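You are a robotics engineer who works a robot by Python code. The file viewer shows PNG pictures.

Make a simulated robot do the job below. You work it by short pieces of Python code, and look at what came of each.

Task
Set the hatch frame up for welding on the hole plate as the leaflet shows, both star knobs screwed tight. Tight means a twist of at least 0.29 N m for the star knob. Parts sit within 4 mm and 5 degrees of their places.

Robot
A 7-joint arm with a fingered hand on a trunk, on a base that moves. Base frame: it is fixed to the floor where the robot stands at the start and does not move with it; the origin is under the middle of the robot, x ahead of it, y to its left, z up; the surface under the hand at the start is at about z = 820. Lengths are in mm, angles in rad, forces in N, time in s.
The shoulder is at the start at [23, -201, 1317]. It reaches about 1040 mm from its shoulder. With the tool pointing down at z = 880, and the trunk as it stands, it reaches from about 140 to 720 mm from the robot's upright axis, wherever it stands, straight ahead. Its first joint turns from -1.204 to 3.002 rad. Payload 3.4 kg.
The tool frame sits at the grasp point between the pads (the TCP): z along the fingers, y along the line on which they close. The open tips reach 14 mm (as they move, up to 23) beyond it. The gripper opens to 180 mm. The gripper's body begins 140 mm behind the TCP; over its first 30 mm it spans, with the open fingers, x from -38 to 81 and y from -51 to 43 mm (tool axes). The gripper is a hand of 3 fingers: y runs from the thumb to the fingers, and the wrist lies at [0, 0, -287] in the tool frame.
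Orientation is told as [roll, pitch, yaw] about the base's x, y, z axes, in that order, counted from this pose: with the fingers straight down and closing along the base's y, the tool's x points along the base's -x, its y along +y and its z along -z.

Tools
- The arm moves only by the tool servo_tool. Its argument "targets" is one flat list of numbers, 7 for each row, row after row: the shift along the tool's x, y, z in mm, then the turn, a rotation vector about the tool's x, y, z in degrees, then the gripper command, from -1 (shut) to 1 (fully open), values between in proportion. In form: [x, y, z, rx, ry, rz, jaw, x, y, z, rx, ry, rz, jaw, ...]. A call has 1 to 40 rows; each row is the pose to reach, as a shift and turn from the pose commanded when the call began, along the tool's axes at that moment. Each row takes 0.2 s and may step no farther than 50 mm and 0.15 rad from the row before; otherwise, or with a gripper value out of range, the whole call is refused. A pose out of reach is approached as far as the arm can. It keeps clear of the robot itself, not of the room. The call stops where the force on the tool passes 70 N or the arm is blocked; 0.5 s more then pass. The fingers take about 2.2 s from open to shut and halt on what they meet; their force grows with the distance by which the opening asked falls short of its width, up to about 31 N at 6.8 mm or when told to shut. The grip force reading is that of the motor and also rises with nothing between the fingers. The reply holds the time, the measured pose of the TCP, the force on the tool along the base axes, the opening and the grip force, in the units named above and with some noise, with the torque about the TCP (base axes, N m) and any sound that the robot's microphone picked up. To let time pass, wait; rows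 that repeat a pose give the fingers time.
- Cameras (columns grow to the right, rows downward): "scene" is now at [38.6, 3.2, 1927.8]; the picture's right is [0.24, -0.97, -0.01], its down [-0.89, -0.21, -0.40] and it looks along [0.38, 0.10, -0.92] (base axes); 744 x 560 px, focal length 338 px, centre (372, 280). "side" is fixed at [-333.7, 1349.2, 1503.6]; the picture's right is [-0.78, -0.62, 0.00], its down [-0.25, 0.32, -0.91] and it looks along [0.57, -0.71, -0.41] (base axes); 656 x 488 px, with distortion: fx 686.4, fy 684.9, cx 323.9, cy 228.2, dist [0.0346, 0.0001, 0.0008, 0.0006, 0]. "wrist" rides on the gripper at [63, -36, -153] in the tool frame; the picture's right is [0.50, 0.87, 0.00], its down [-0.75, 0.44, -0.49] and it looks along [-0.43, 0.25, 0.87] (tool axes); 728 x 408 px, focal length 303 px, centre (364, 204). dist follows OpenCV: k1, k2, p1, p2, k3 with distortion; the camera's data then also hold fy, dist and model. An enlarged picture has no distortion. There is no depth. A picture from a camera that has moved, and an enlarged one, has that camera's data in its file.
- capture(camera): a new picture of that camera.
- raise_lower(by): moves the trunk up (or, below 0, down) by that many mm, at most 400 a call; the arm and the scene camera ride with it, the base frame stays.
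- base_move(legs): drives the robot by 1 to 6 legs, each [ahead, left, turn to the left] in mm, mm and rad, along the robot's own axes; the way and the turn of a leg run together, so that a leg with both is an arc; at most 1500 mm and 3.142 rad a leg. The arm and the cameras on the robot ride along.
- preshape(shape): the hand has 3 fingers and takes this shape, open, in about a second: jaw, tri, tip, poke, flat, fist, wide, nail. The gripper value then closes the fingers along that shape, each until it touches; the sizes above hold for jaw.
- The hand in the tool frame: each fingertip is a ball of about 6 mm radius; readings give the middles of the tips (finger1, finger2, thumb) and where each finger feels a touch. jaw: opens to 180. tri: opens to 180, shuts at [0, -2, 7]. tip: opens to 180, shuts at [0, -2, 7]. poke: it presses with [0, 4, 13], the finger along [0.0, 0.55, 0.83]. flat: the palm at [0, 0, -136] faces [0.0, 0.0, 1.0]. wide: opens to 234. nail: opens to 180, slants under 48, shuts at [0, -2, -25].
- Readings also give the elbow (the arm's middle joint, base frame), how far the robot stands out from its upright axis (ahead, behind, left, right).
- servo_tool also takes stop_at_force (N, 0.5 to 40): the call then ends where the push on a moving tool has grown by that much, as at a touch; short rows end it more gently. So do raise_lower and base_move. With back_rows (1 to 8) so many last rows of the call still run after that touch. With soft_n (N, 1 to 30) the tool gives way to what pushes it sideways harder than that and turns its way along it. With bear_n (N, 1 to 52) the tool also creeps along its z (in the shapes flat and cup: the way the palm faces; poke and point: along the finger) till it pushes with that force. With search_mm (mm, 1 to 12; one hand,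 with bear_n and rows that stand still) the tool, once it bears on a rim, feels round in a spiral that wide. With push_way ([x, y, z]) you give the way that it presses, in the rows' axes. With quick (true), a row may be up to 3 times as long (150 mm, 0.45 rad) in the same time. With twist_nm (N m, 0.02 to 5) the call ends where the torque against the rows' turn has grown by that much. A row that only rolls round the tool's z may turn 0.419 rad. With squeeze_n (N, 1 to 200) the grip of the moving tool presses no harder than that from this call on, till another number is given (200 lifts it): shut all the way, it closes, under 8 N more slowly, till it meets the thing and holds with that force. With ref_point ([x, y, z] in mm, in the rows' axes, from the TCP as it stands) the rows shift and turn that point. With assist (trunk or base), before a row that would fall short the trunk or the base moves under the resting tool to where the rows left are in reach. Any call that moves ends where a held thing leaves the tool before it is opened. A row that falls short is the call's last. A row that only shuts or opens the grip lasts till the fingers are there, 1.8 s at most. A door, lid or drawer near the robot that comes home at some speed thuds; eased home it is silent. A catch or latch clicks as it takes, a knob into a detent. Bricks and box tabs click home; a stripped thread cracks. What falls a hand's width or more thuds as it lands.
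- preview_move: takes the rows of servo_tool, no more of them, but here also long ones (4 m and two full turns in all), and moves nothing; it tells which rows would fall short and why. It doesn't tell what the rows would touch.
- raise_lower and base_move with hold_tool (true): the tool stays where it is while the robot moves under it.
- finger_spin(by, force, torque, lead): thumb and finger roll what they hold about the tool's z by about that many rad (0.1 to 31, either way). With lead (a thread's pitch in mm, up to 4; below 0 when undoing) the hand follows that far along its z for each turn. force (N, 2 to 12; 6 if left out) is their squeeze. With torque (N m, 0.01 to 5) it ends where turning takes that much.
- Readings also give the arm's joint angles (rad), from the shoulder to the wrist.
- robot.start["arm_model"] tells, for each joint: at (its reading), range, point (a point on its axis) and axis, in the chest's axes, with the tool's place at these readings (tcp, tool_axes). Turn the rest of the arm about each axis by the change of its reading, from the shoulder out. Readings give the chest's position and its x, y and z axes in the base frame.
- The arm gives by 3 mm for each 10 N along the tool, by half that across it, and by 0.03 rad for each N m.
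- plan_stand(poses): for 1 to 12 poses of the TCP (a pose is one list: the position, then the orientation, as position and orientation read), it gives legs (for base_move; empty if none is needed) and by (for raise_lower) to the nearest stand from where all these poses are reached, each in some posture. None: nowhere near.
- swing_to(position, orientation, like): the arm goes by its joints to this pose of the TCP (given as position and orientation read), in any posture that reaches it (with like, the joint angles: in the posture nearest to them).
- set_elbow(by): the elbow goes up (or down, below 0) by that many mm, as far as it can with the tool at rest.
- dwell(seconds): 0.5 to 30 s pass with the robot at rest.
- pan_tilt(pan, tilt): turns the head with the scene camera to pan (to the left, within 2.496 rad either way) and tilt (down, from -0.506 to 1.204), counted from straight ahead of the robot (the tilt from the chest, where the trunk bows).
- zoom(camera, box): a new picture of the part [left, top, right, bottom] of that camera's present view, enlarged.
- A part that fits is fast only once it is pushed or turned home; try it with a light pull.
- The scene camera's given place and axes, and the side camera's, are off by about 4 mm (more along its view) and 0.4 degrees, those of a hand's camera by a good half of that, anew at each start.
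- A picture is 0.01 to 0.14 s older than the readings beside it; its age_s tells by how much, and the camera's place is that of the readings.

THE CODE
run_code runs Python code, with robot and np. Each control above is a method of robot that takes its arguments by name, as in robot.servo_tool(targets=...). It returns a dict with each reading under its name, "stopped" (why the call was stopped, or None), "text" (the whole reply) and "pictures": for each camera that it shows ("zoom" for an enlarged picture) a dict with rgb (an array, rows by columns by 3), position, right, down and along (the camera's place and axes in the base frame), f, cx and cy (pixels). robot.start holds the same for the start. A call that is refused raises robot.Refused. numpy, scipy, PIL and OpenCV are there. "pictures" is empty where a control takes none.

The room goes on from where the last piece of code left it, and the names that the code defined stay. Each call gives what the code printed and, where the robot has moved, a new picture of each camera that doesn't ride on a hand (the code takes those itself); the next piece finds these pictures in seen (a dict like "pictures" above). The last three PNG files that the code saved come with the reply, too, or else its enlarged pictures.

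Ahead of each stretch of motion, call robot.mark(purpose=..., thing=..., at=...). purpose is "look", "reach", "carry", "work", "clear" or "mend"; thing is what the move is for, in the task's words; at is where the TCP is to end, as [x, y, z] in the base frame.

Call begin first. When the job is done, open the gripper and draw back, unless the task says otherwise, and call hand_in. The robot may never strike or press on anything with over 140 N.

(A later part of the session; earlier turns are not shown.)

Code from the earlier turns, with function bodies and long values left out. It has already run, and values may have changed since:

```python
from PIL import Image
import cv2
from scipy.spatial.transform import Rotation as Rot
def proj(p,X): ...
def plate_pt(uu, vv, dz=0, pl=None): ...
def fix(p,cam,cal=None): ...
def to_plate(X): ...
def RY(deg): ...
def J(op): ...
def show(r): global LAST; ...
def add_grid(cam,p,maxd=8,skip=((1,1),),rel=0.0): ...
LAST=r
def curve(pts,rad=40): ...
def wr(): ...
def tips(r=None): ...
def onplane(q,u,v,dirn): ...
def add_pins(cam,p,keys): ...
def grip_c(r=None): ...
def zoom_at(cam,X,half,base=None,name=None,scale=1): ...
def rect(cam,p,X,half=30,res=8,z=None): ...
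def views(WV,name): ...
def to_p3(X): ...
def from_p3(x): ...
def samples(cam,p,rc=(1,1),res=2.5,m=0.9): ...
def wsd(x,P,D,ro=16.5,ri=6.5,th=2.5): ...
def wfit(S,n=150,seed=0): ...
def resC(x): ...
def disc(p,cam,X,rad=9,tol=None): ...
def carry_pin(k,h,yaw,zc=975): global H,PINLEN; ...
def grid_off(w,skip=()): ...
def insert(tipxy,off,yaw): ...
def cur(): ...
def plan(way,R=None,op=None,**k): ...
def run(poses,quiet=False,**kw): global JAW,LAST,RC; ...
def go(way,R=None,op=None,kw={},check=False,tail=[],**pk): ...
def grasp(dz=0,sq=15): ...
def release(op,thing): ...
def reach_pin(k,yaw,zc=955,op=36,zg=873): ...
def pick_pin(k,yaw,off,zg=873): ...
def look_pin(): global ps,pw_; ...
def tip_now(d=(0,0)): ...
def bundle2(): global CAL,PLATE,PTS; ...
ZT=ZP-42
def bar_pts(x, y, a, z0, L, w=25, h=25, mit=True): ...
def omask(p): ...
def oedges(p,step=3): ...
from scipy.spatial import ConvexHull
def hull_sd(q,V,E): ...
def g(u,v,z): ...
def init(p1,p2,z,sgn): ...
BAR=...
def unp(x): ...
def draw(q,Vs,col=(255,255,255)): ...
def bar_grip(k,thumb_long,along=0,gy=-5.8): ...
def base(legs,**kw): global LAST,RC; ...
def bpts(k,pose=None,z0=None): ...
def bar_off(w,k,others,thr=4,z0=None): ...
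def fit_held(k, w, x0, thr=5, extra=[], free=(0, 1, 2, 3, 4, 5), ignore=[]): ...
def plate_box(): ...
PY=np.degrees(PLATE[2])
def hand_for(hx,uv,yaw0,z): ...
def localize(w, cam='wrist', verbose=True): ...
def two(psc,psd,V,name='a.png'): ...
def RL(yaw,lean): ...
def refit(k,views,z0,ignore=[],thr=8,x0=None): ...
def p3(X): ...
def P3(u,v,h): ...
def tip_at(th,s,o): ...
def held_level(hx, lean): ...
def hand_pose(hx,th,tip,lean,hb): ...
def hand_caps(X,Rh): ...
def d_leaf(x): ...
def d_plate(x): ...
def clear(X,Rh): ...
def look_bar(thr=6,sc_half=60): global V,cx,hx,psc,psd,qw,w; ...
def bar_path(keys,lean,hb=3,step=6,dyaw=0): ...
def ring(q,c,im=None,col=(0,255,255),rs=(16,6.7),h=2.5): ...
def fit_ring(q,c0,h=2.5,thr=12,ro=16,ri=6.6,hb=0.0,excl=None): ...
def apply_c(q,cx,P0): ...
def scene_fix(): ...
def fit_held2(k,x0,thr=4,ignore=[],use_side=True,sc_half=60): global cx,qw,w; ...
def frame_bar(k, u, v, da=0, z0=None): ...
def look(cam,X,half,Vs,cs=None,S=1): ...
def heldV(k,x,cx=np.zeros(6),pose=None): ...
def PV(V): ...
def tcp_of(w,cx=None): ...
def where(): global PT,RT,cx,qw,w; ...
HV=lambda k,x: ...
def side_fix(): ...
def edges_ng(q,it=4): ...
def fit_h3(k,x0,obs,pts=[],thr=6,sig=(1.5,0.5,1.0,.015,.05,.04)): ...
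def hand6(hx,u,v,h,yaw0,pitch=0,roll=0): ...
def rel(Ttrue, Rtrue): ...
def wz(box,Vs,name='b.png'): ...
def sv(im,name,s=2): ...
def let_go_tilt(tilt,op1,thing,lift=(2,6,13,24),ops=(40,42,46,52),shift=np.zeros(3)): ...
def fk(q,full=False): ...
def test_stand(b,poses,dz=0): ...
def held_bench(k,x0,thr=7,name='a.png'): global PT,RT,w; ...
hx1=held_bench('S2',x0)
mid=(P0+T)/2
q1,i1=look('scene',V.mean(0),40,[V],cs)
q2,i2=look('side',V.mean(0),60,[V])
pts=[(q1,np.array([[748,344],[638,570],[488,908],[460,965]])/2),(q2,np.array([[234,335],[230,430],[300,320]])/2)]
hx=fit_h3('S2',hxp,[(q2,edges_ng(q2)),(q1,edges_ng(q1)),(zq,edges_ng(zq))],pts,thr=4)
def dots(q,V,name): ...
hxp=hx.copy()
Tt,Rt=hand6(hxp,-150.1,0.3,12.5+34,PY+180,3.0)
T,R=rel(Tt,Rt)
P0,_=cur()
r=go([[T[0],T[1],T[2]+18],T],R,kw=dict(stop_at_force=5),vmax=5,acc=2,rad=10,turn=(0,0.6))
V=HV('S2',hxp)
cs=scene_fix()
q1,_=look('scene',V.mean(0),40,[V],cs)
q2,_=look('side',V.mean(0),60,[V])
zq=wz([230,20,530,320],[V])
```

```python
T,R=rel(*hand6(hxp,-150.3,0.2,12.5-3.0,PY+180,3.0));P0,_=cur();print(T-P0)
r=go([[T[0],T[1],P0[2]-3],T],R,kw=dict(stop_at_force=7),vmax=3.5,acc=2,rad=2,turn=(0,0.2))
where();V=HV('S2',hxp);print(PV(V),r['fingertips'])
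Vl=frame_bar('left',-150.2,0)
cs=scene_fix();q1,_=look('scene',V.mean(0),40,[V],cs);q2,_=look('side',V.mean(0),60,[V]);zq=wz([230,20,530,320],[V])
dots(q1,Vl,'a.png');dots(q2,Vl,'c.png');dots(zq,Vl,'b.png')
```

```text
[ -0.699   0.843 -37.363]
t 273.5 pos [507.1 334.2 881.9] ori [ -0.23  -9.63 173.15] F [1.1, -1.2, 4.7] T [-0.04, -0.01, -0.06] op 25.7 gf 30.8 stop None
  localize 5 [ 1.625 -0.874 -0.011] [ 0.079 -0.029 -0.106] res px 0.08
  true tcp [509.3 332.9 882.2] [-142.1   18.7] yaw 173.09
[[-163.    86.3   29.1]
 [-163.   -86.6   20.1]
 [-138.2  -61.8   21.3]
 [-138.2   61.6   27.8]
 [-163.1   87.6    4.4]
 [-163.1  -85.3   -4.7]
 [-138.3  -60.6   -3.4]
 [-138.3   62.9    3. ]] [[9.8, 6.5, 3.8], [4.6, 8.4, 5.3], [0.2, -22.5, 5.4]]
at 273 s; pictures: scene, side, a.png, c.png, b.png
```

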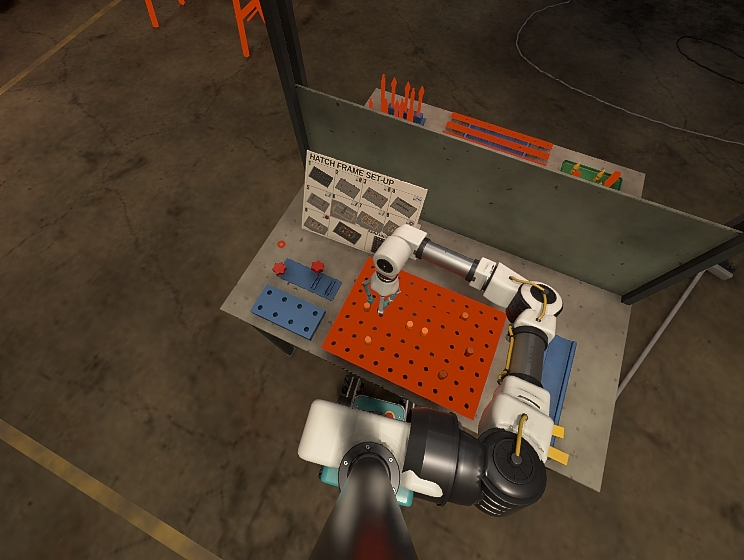

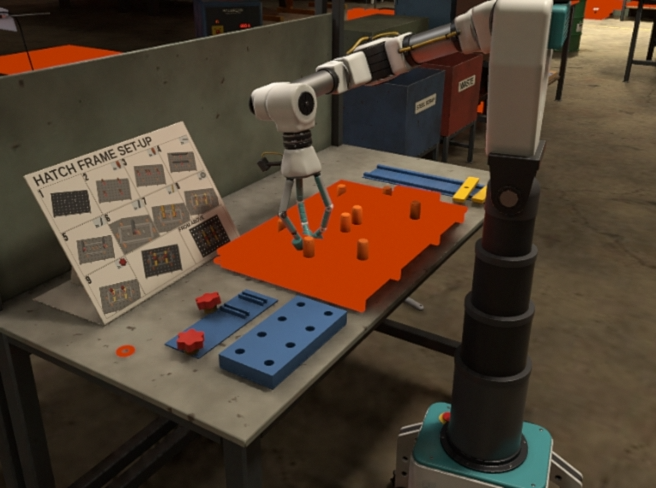

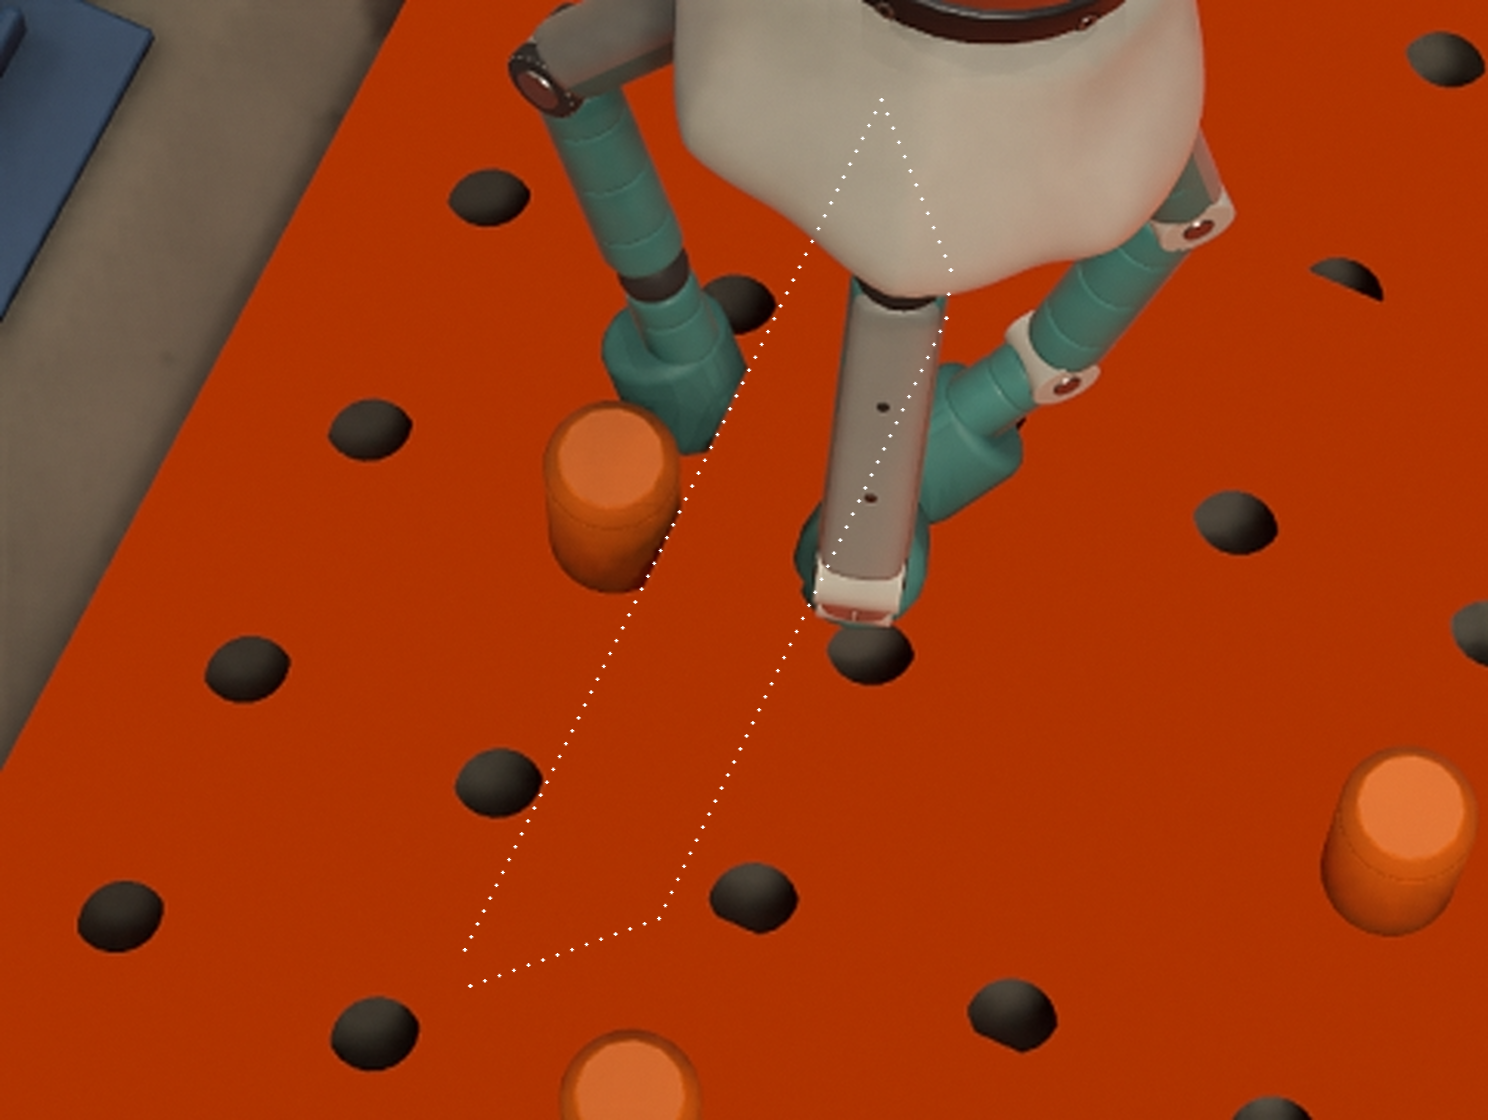

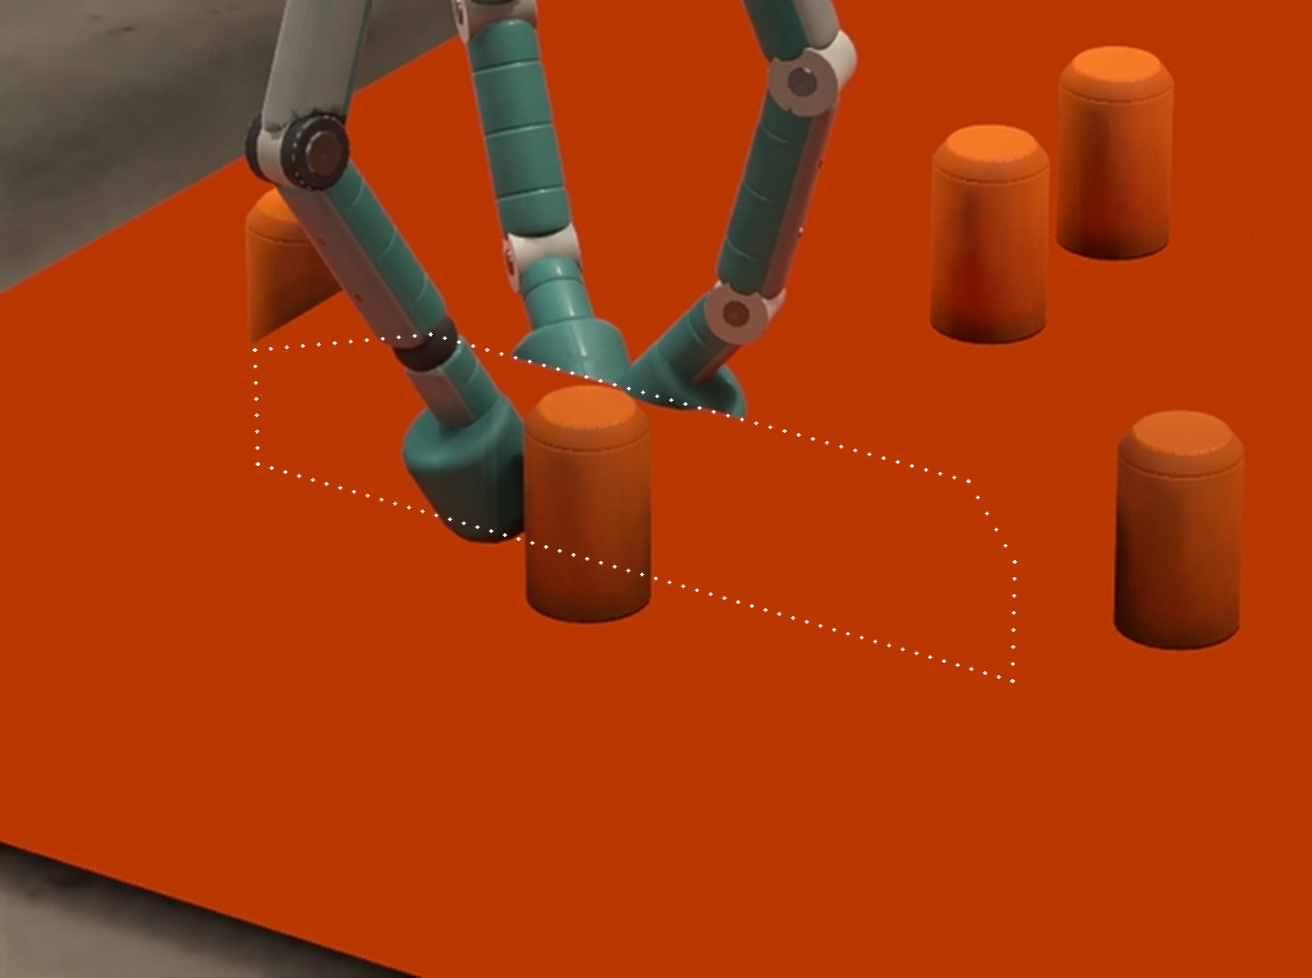

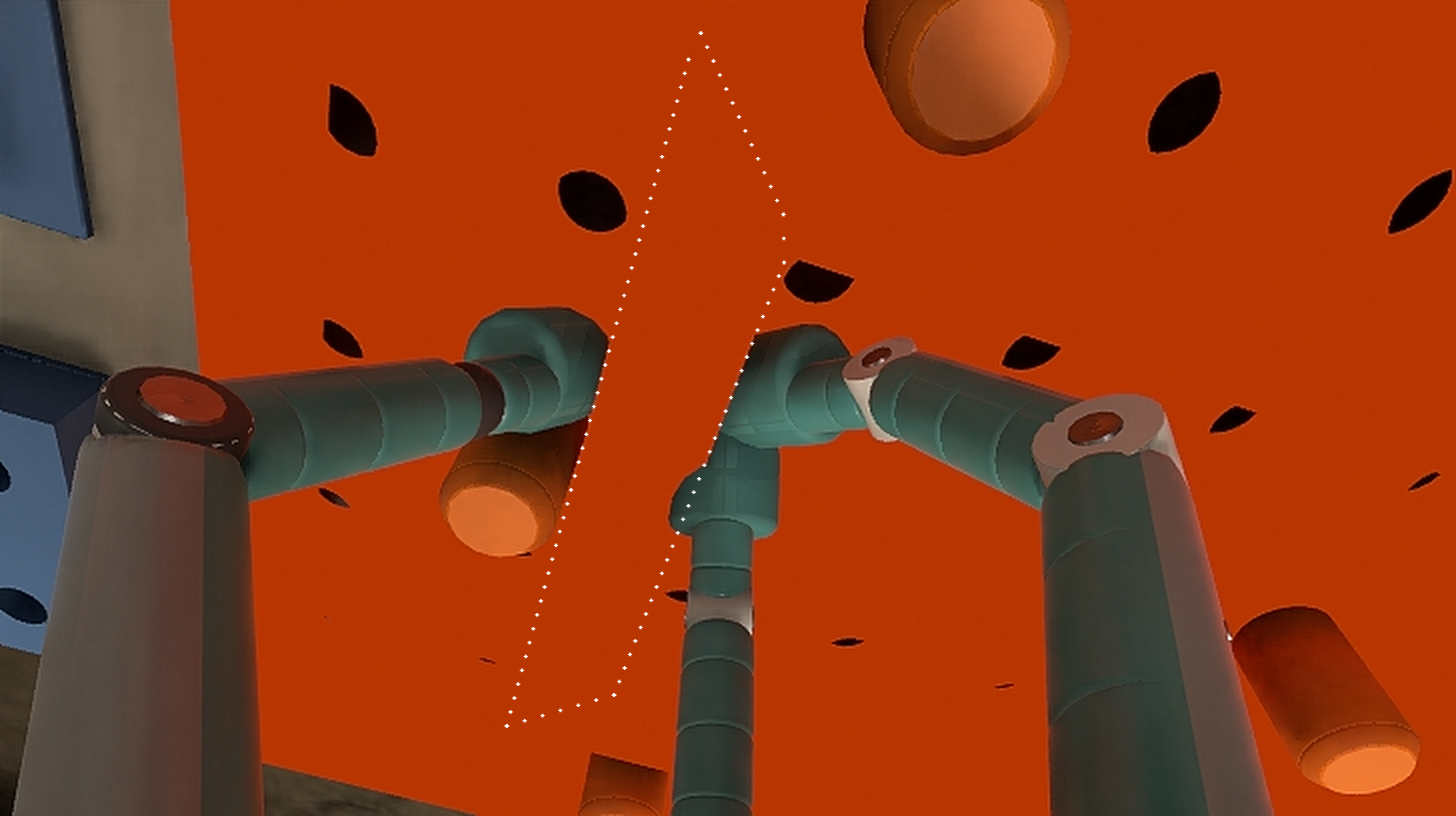

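```python
P0,Rm=cur();robot.mark(purpose='clear',thing='short bar',at=[float(P0[0]),float(P0[1]),965.])
T,R=rel(plate_pt(-143.3,22.5,23.5),RY(PY+180));rv=Rot.from_matrix(Rm.T@R).as_rotvec()
poses=[(P0,Rm,J(42))]+[(P0+(T-P0)*f_,Rm@Rot.from_rotvec(rv*f_).as_matrix(),J(op)) for f_,op in ((.35,42),(.75,43),(1,44))]
r=run(poses);print(r['fingertips'],r.get('touch'))
where();zq=wz([230,20,530,320],[Vl]);dots(zq,Vl,'b.png')
```

```text
t 276.6 pos [511.9 335.4 879.7] ori [   0.     -0.11 -174.18] F [-0.9, 0.9, -0.4] T [0.0, -0.02, -0.02] op 44.6 gf 0.0 stop None
[[23.8, 14.2, 6.8], [-23.5, 13.6, 6.8], [-0.2, -29.1, 7.0]] None
  localize 10 [1.865 0.385 0.264] [ 0.022 -0.134  0.096] res px 0.09
  true tcp [513.1 334.7 880.4] [-143.5   22.7] yaw -174.17
at 277 s; pictures: scene, side, b.png
```

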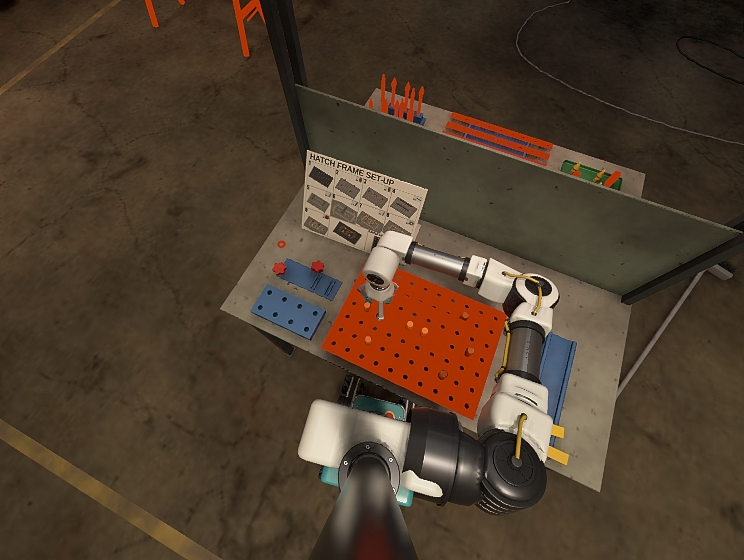

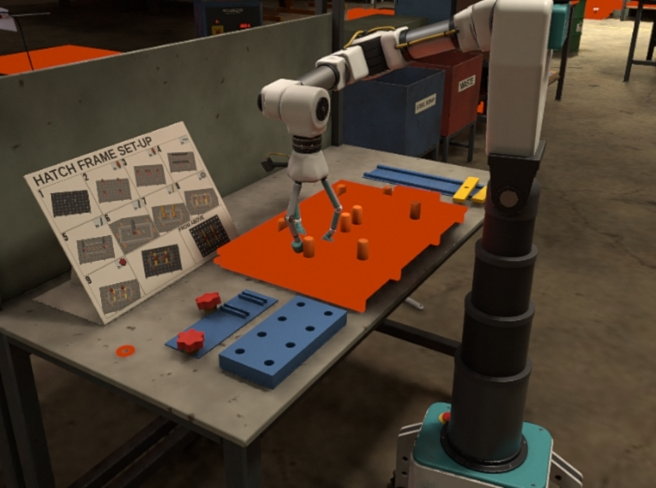

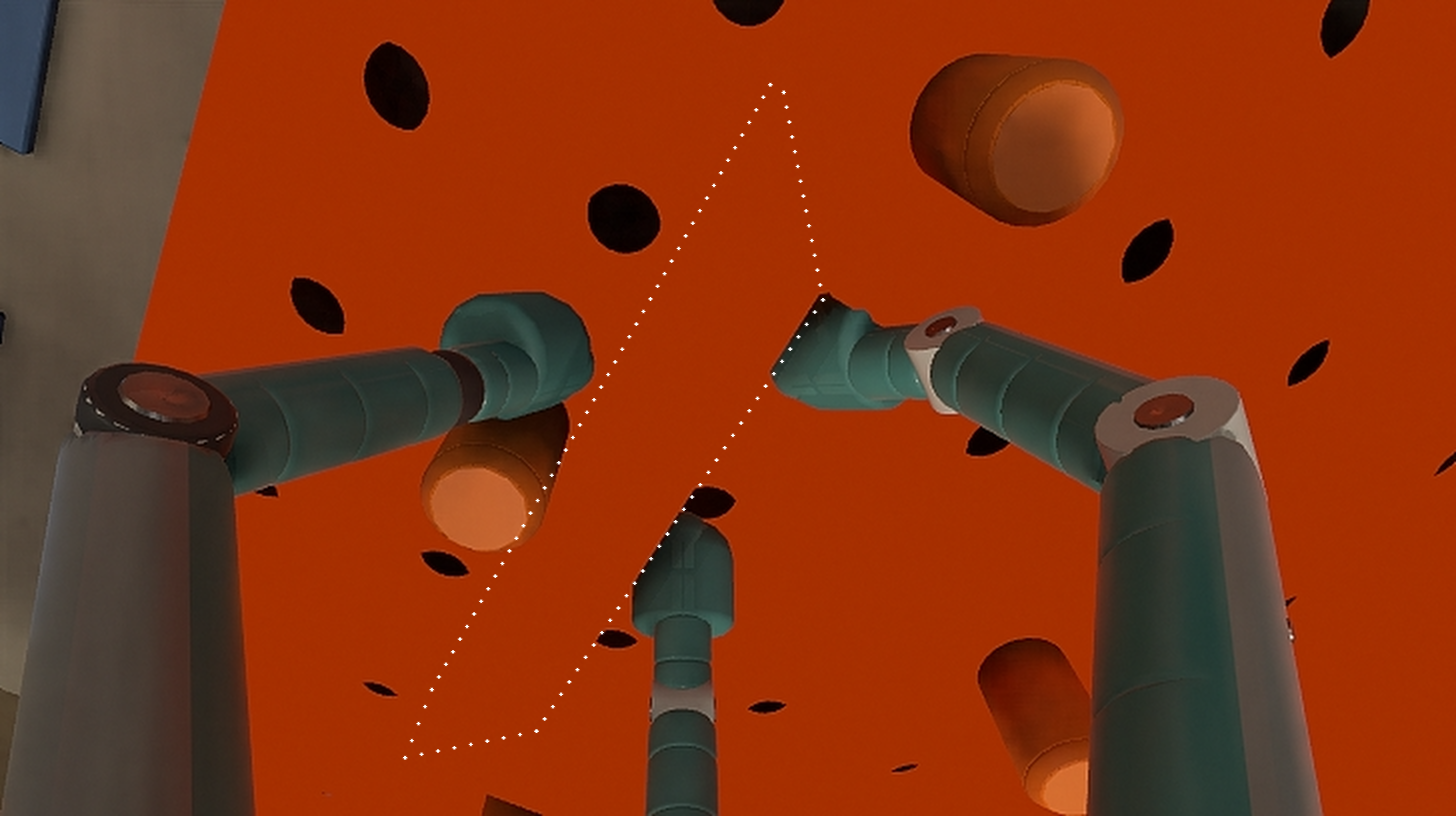

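```python
x_,y_,a_=BAR['X'];gyaw=np.degrees(a_)-90+360;G=np.array([x_,y_,0])-RY(gyaw)@np.array([-36,-8,0]);print(G,gyaw)
P0,Rm=cur();H=G+[0,0,ZT+85]
robot.mark(purpose='reach',thing='cross bar',at=[float(G[0]),float(G[1]),ZT+24])
r=go([[P0[0],P0[1],972],[H[0],H[1],972],H],RY(gyaw),53,turn=(0.15,0.9),jawspan=(0.06,0.3),rad=45,check=True,acc=10);print(r['joint angles'],r['elbow'])
w=wr();d=bar_off(w,'X',[]);PT,RT=tcp_of(w)
sv(draw(fix(w,'wrist'),[bpts('X')]),'b.png')
Vs=[frame_bar('right',150.2,0),frame_bar('near',0,-75.6),frame_bar('far',-0.3,75.6),frame_bar('left',-150.2,0)]
cs=scene_fix();q1,im=look('scene',plate_pt(0,0,10),36,Vs,cs);dots(q1,Vs,'a.png')
```

```text
[ 568.986 -143.255    0.   ] 190.15350302639155
t 281.6 pos [ 566.5 -143.   904.6] ori [   0.17    0.11 -169.94] F [-0.6, -0.3, 0.1] T [-0.02, 0.01, -0.03] op 53.1 gf 0.0 stop None
[1.199, 1.6, -1.576, 2.093, -1.768, 1.237, -0.922] [360.7, -402.4, 1319.9]
  bar offset [-1.56   1.003] 0.18 388 0.43
at 282 s; pictures: scene, side, b.png, a.png
```

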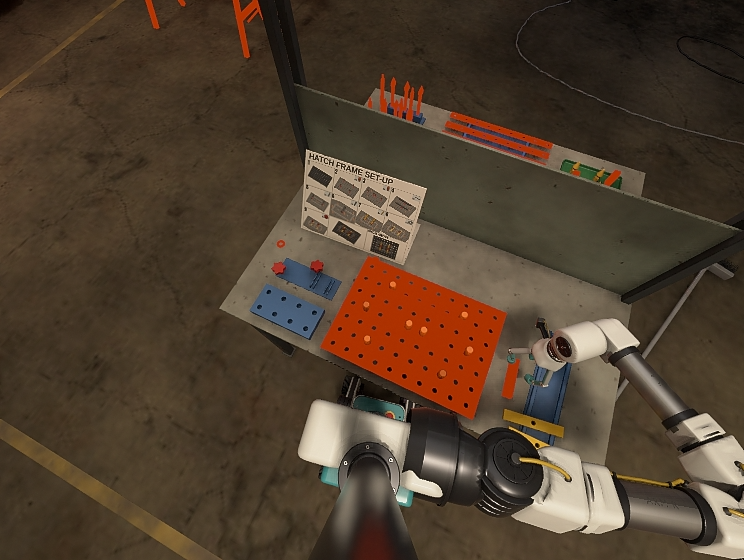

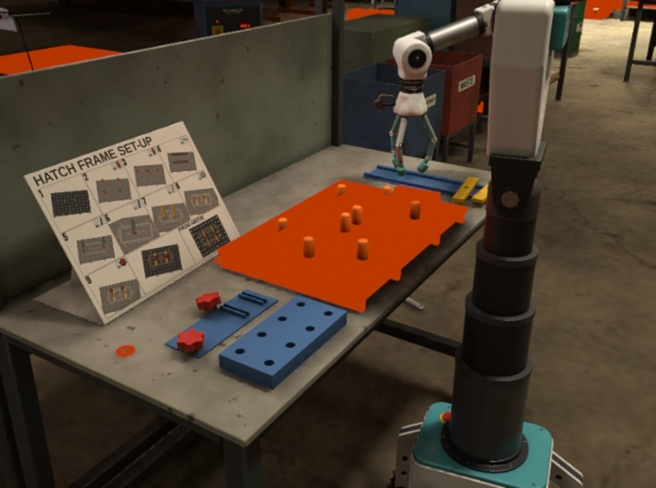

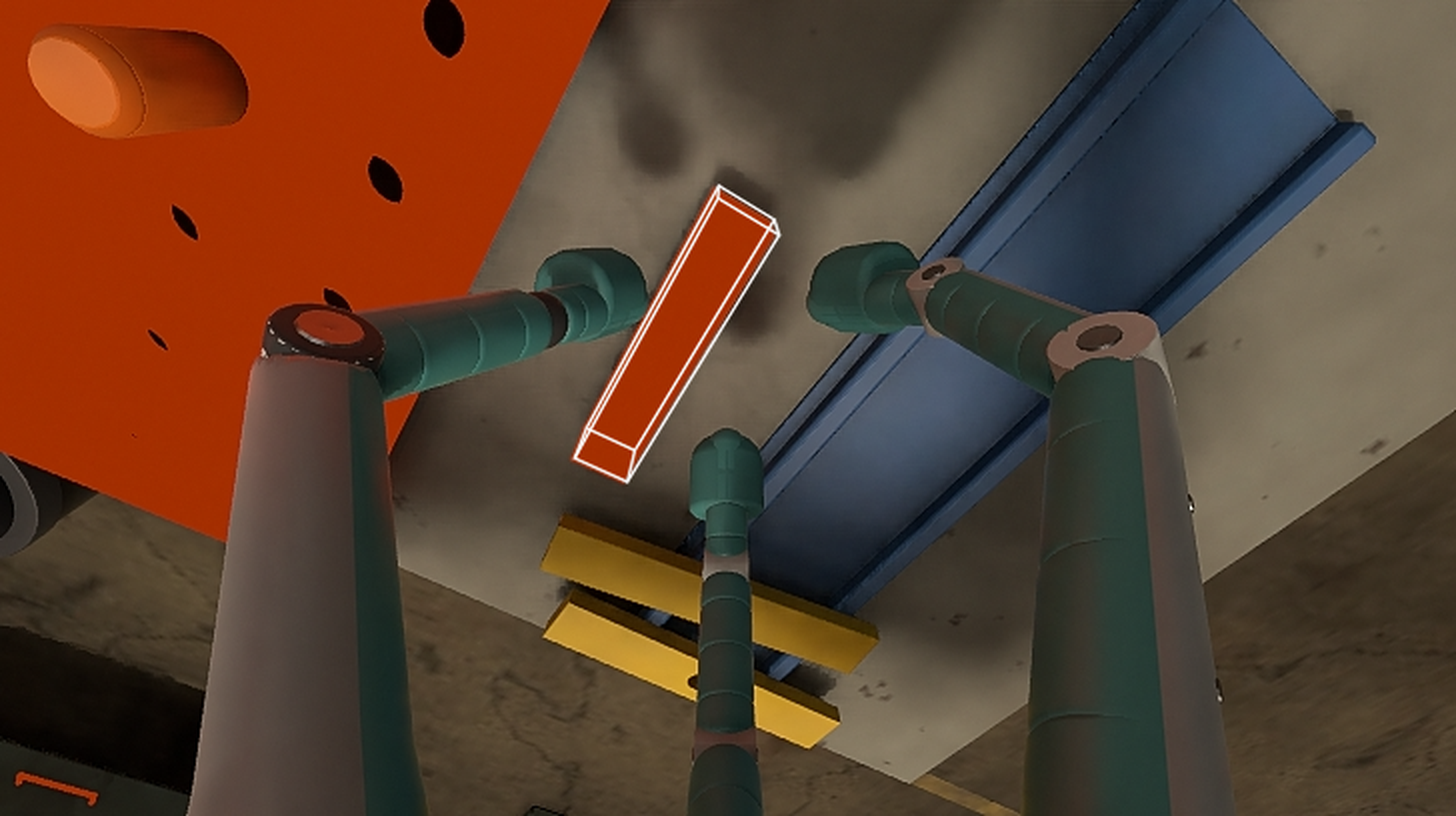

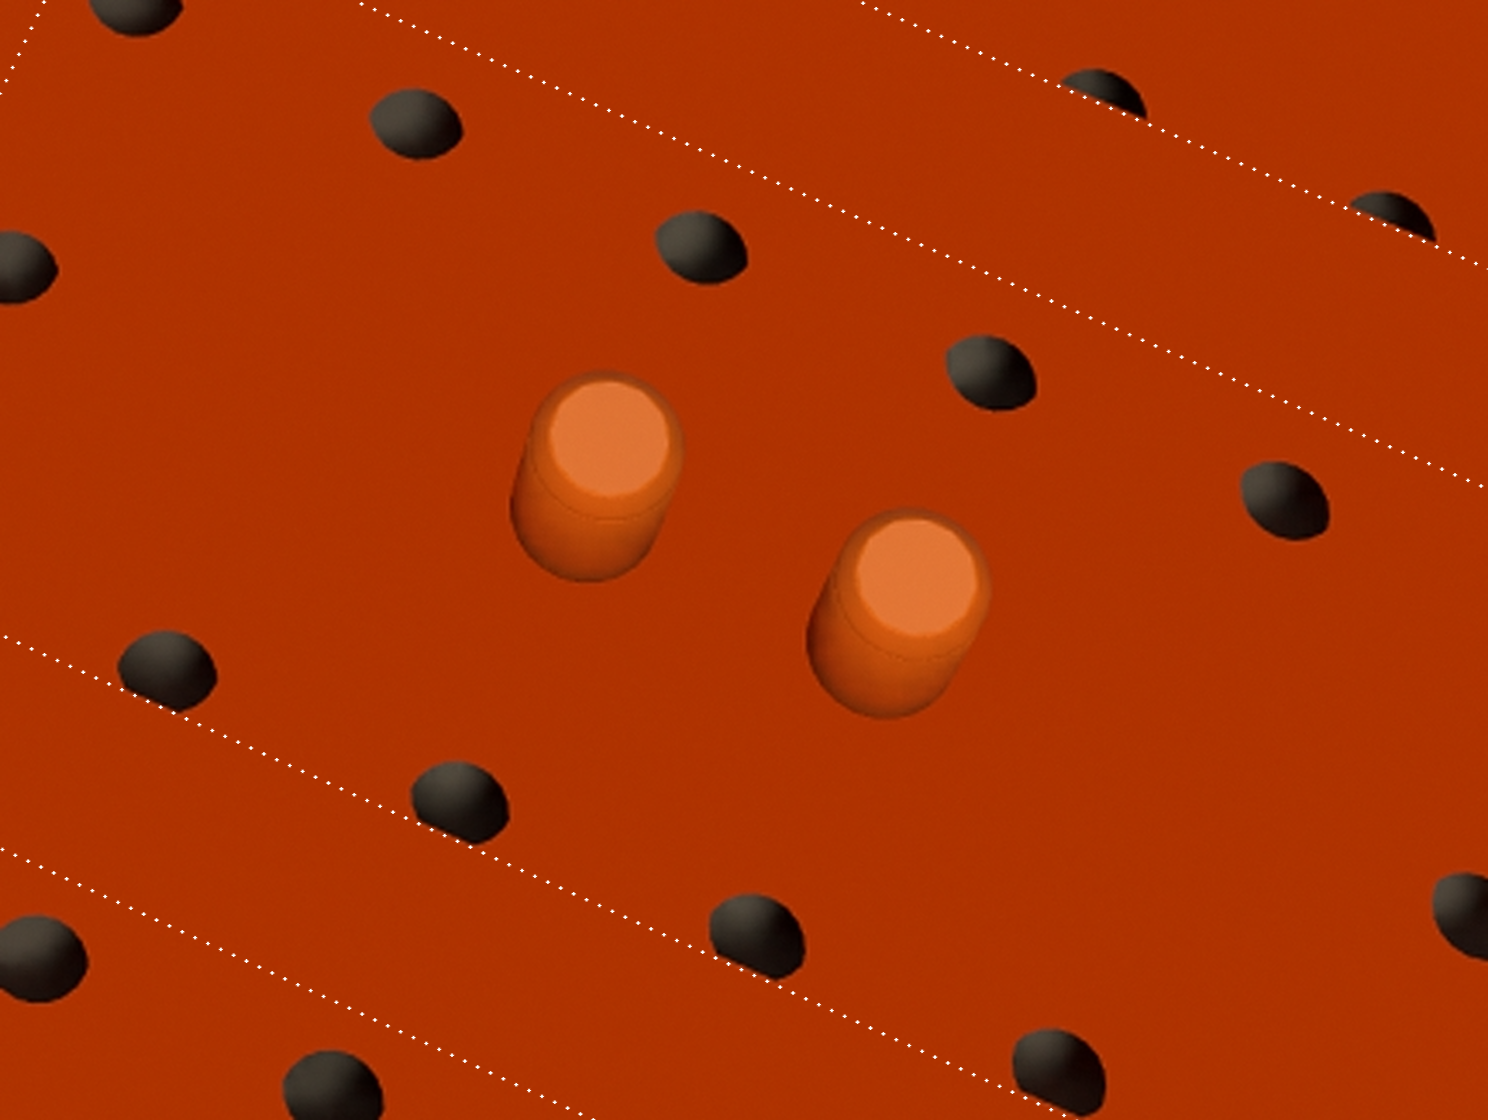

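```python
T,R=rel(G+[d[0],d[1],ZT+24],RY(gyaw+np.degrees(d[2])))
r=go([T],R,kw=dict(stop_at_force=10),vmax=5,acc=3)
P0,Rm=cur();r=run([(P0,Rm,J(24))]*5,squeeze_n=200);print(r['fingertips'],r.get('touch'))
hx0=held_bench('X',np.r_[-36,-7.5,11.6,0,0,0,-1])
```

```text
t 284.9 pos [ 566.6 -140.4  842.2] ori [  -0.46   -0.17 -169.82] F [-0.1, 0.0, -0.2] T [0.01, 0.03, 0.01] op 53.1 gf 0.0 stop None
t 286.8 pos [ 566.6 -140.8  842.1] ori [  -0.46   -0.17 -169.94] F [0.0, -0.9, 0.1] T [0.0, -0.02, 0.0] op 29.7 gf 28.2 stop None
[[4.7, 10.7, 2.4], [-2.6, 11.5, 3.5], [0.5, -21.1, 6.2]] [None, None, [-0.6, -18.2, 4.2]]
  held [-36.667  -5.65   11.562] [-2.244  0.254  0.062] [387] []
at 287 s; pictures: scene, side, a.png
```

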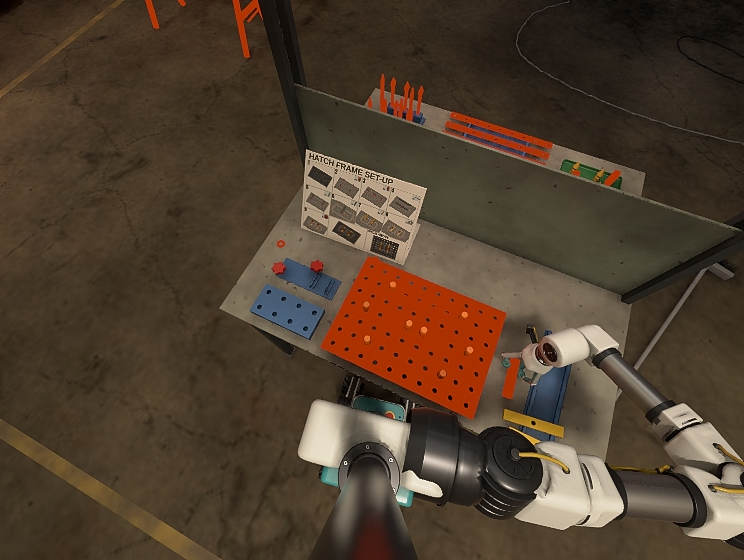

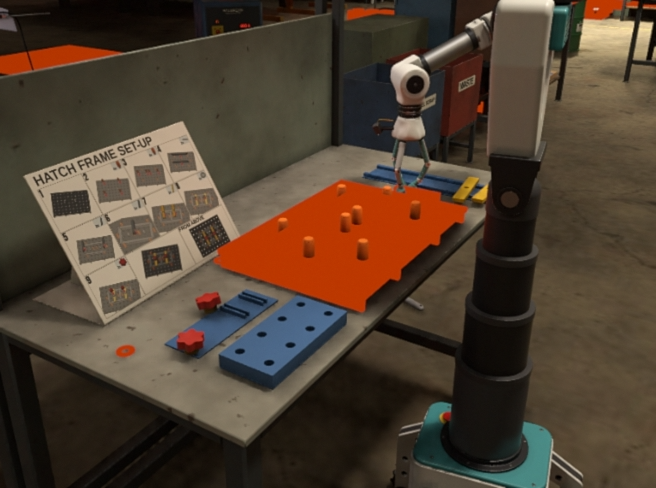

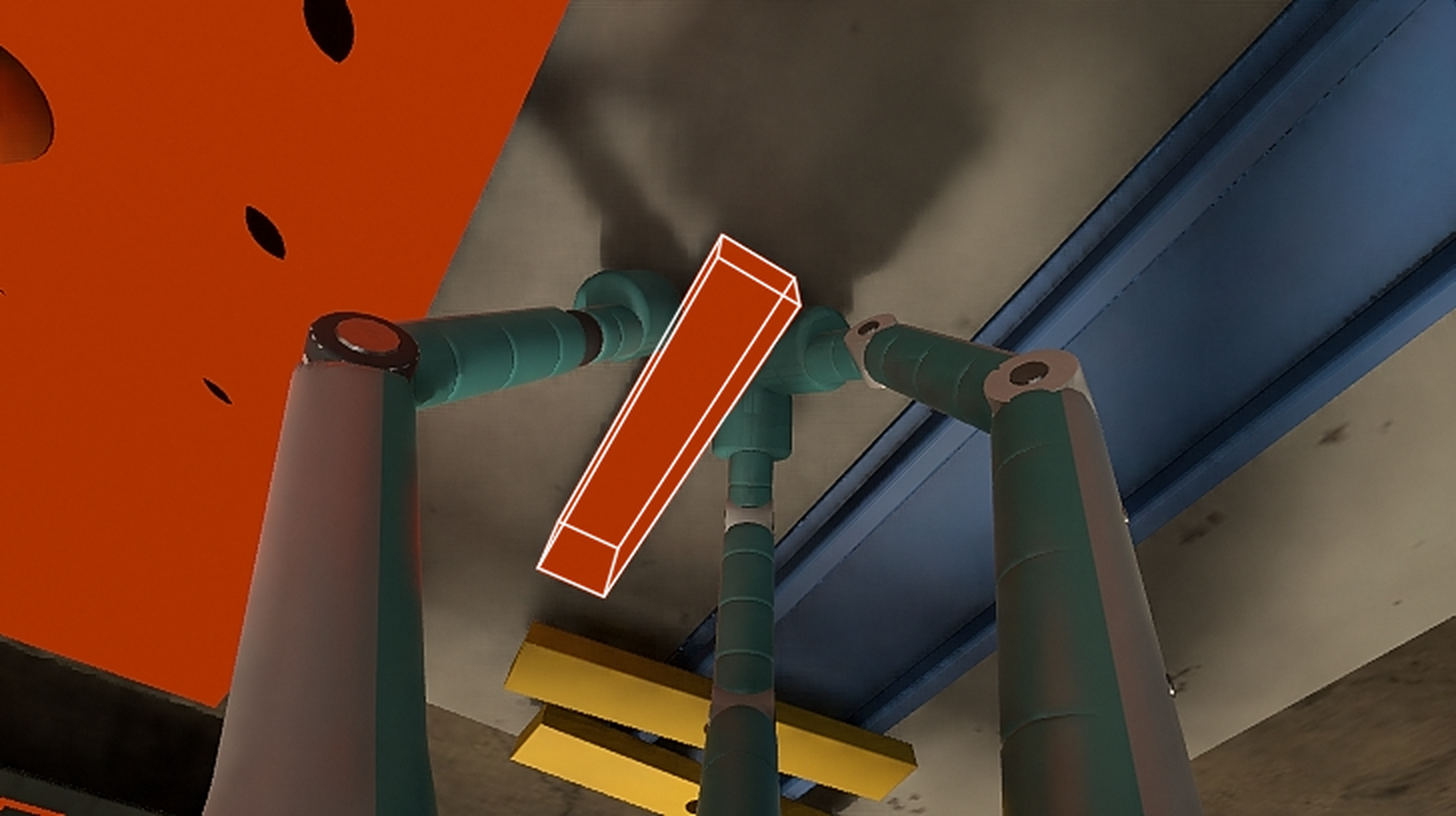

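```python
P0,Rm=cur();TX=plate_pt(6,36,38)
robot.mark(purpose='carry',thing='cross bar',at=[float(v) for v in TX]);JAW=-1.0
r=go([[P0[0],P0[1],935],[P0[0]-1,P0[1]+12,962]],vmax=28,acc=7,rad=25);print(r['fingertips'],r.get('touch'))
x0=hx0.copy();x0[4]+=np.radians(4);x0[2]+=2.5
hx1=held_bench('X',x0)
```

```text
t 289.0 pos [ 565.2 -129.3  961.2] ori [  -0.34   -0.11 -169.94] F [0.6, -0.1, -1.4] T [0.04, -0.04, -0.01] op 29.7 gf 30.8 stop None
[[4.7, 10.7, 2.4], [-2.6, 11.5, 3.5], [-0.2, -20.4, 5.5]] [None, None, [0.0, -18.2, 4.9]]
  held [-36.54   -5.715  15.323] [-1.596  5.984  0.306] [363] []
at 289 s; pictures: scene, side, a.png
```

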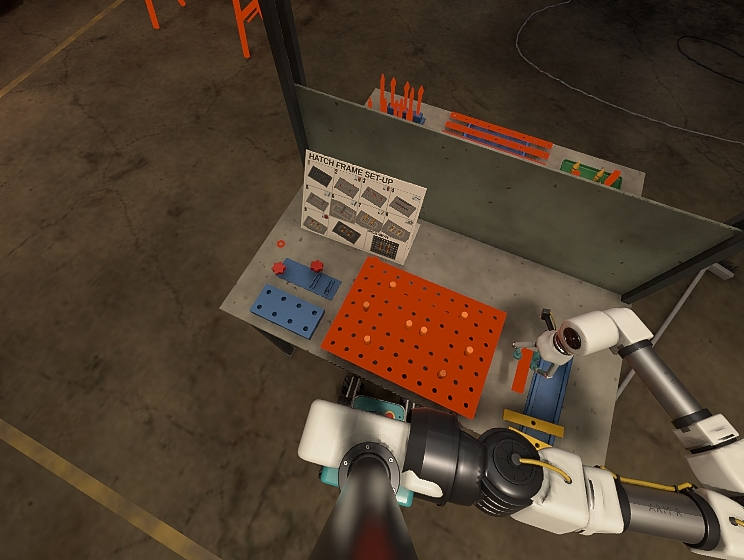

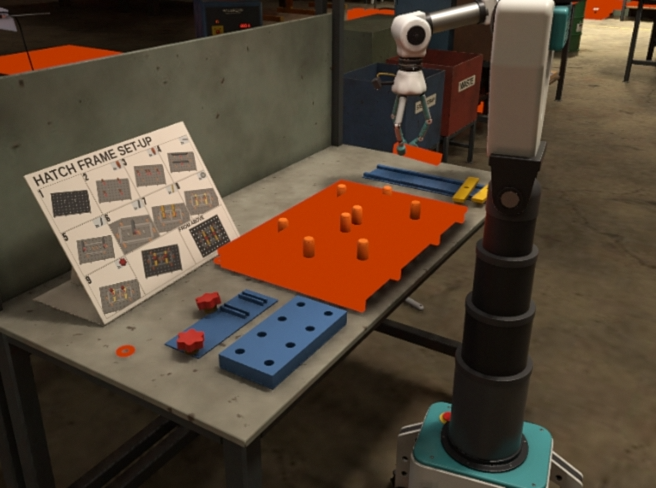

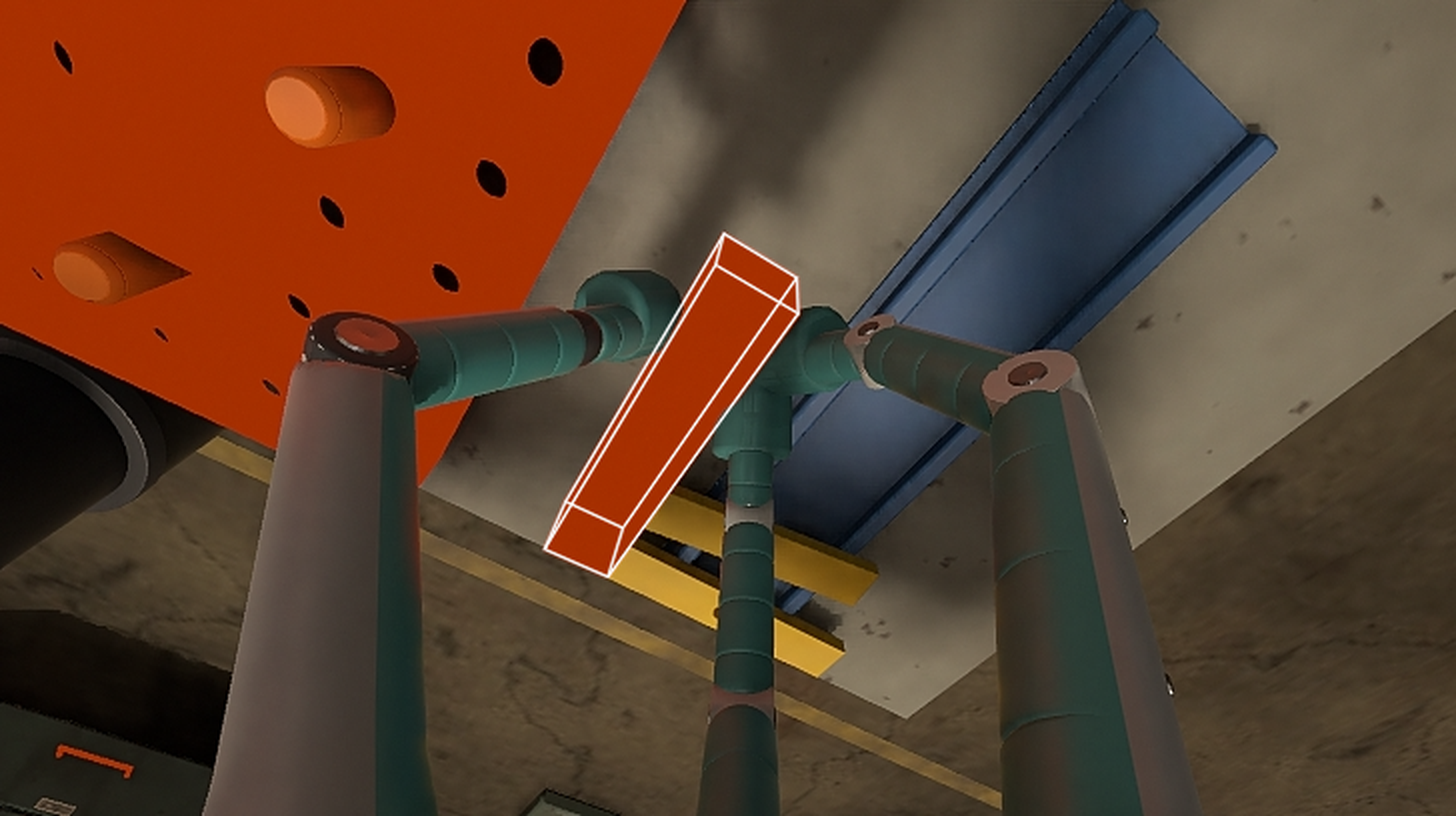

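```python
hxp=hx1.copy();hxp[4]+=np.radians(2.5);hxp[2]+=1.6;hxp[0]+=0.4
Tt,Rt=hand6(hxp,0,0,118,PY+180,2.0);T,R=rel(Tt,Rt);P0,Rm=cur();mid=(P0+T)/2;mid[2]=T[2]+8;print(T)
r=go([mid,T],R,rad=150,vmax=40,acc=9,check=True);print(r['fingertips'],r['joint angles'])
where();V=HV('X',hxp)
cs=scene_fix();q1,_=look('scene',V.mean(0),36,[V],cs);q2,_=look('side',V.mean(0),45,[V]);zq=wz([250,60,500,320],[V])
hx=fit_h3('X',hxp,[(q2,edges_ng(q2)),(q1,edges_ng(q1)),(zq,edges_ng(zq))],[],thr=6);V=HV('X',hx);print(PV(V))
dots(q1,V,'a.png');dots(q2,V,'c.png');dots(zq,V,'b.png')
```

```text
[543.468 189.744 990.638]
t 292.0 pos [543.5 188.5 990.1] ori [  -1.83   -6.02 -173.32] F [0.6, -0.2, -2.2] T [-0.01, -0.06, 0.02] op 29.6 gf 31.0 stop None
[[4.7, 10.7, 2.4], [-2.6, 11.5, 3.5], [-0.2, -20.4, 5.5]] [1.393, 0.714, -1.503, 1.951, -1.616, 1.562, -0.154]
  localize 18 [ 1.422  0.007 -0.434] [ 0.002 -0.062 -0.014] res px 0.07
  true tcp [546.1 188.3 990.2] [ 5.5 40.1] yaw -173.44
  held [-34.717  -6.327  15.42 ] [-0.869  9.353  0.255] [501, 192, 144] []
[[-13.3  64.7 134.9]
 [-12.8 -58.5 127.8]
 [ 12.  -58.4 127.4]
 [ 11.5  64.8 134.5]
 [-13.6  66.1 110.1]
 [-13.2 -57.1 103. ]
 [ 11.6 -57.  102.7]
 [ 11.2  66.2 109.8]]
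at 292 s; pictures: scene, side, a.png, c.png, b.png
```

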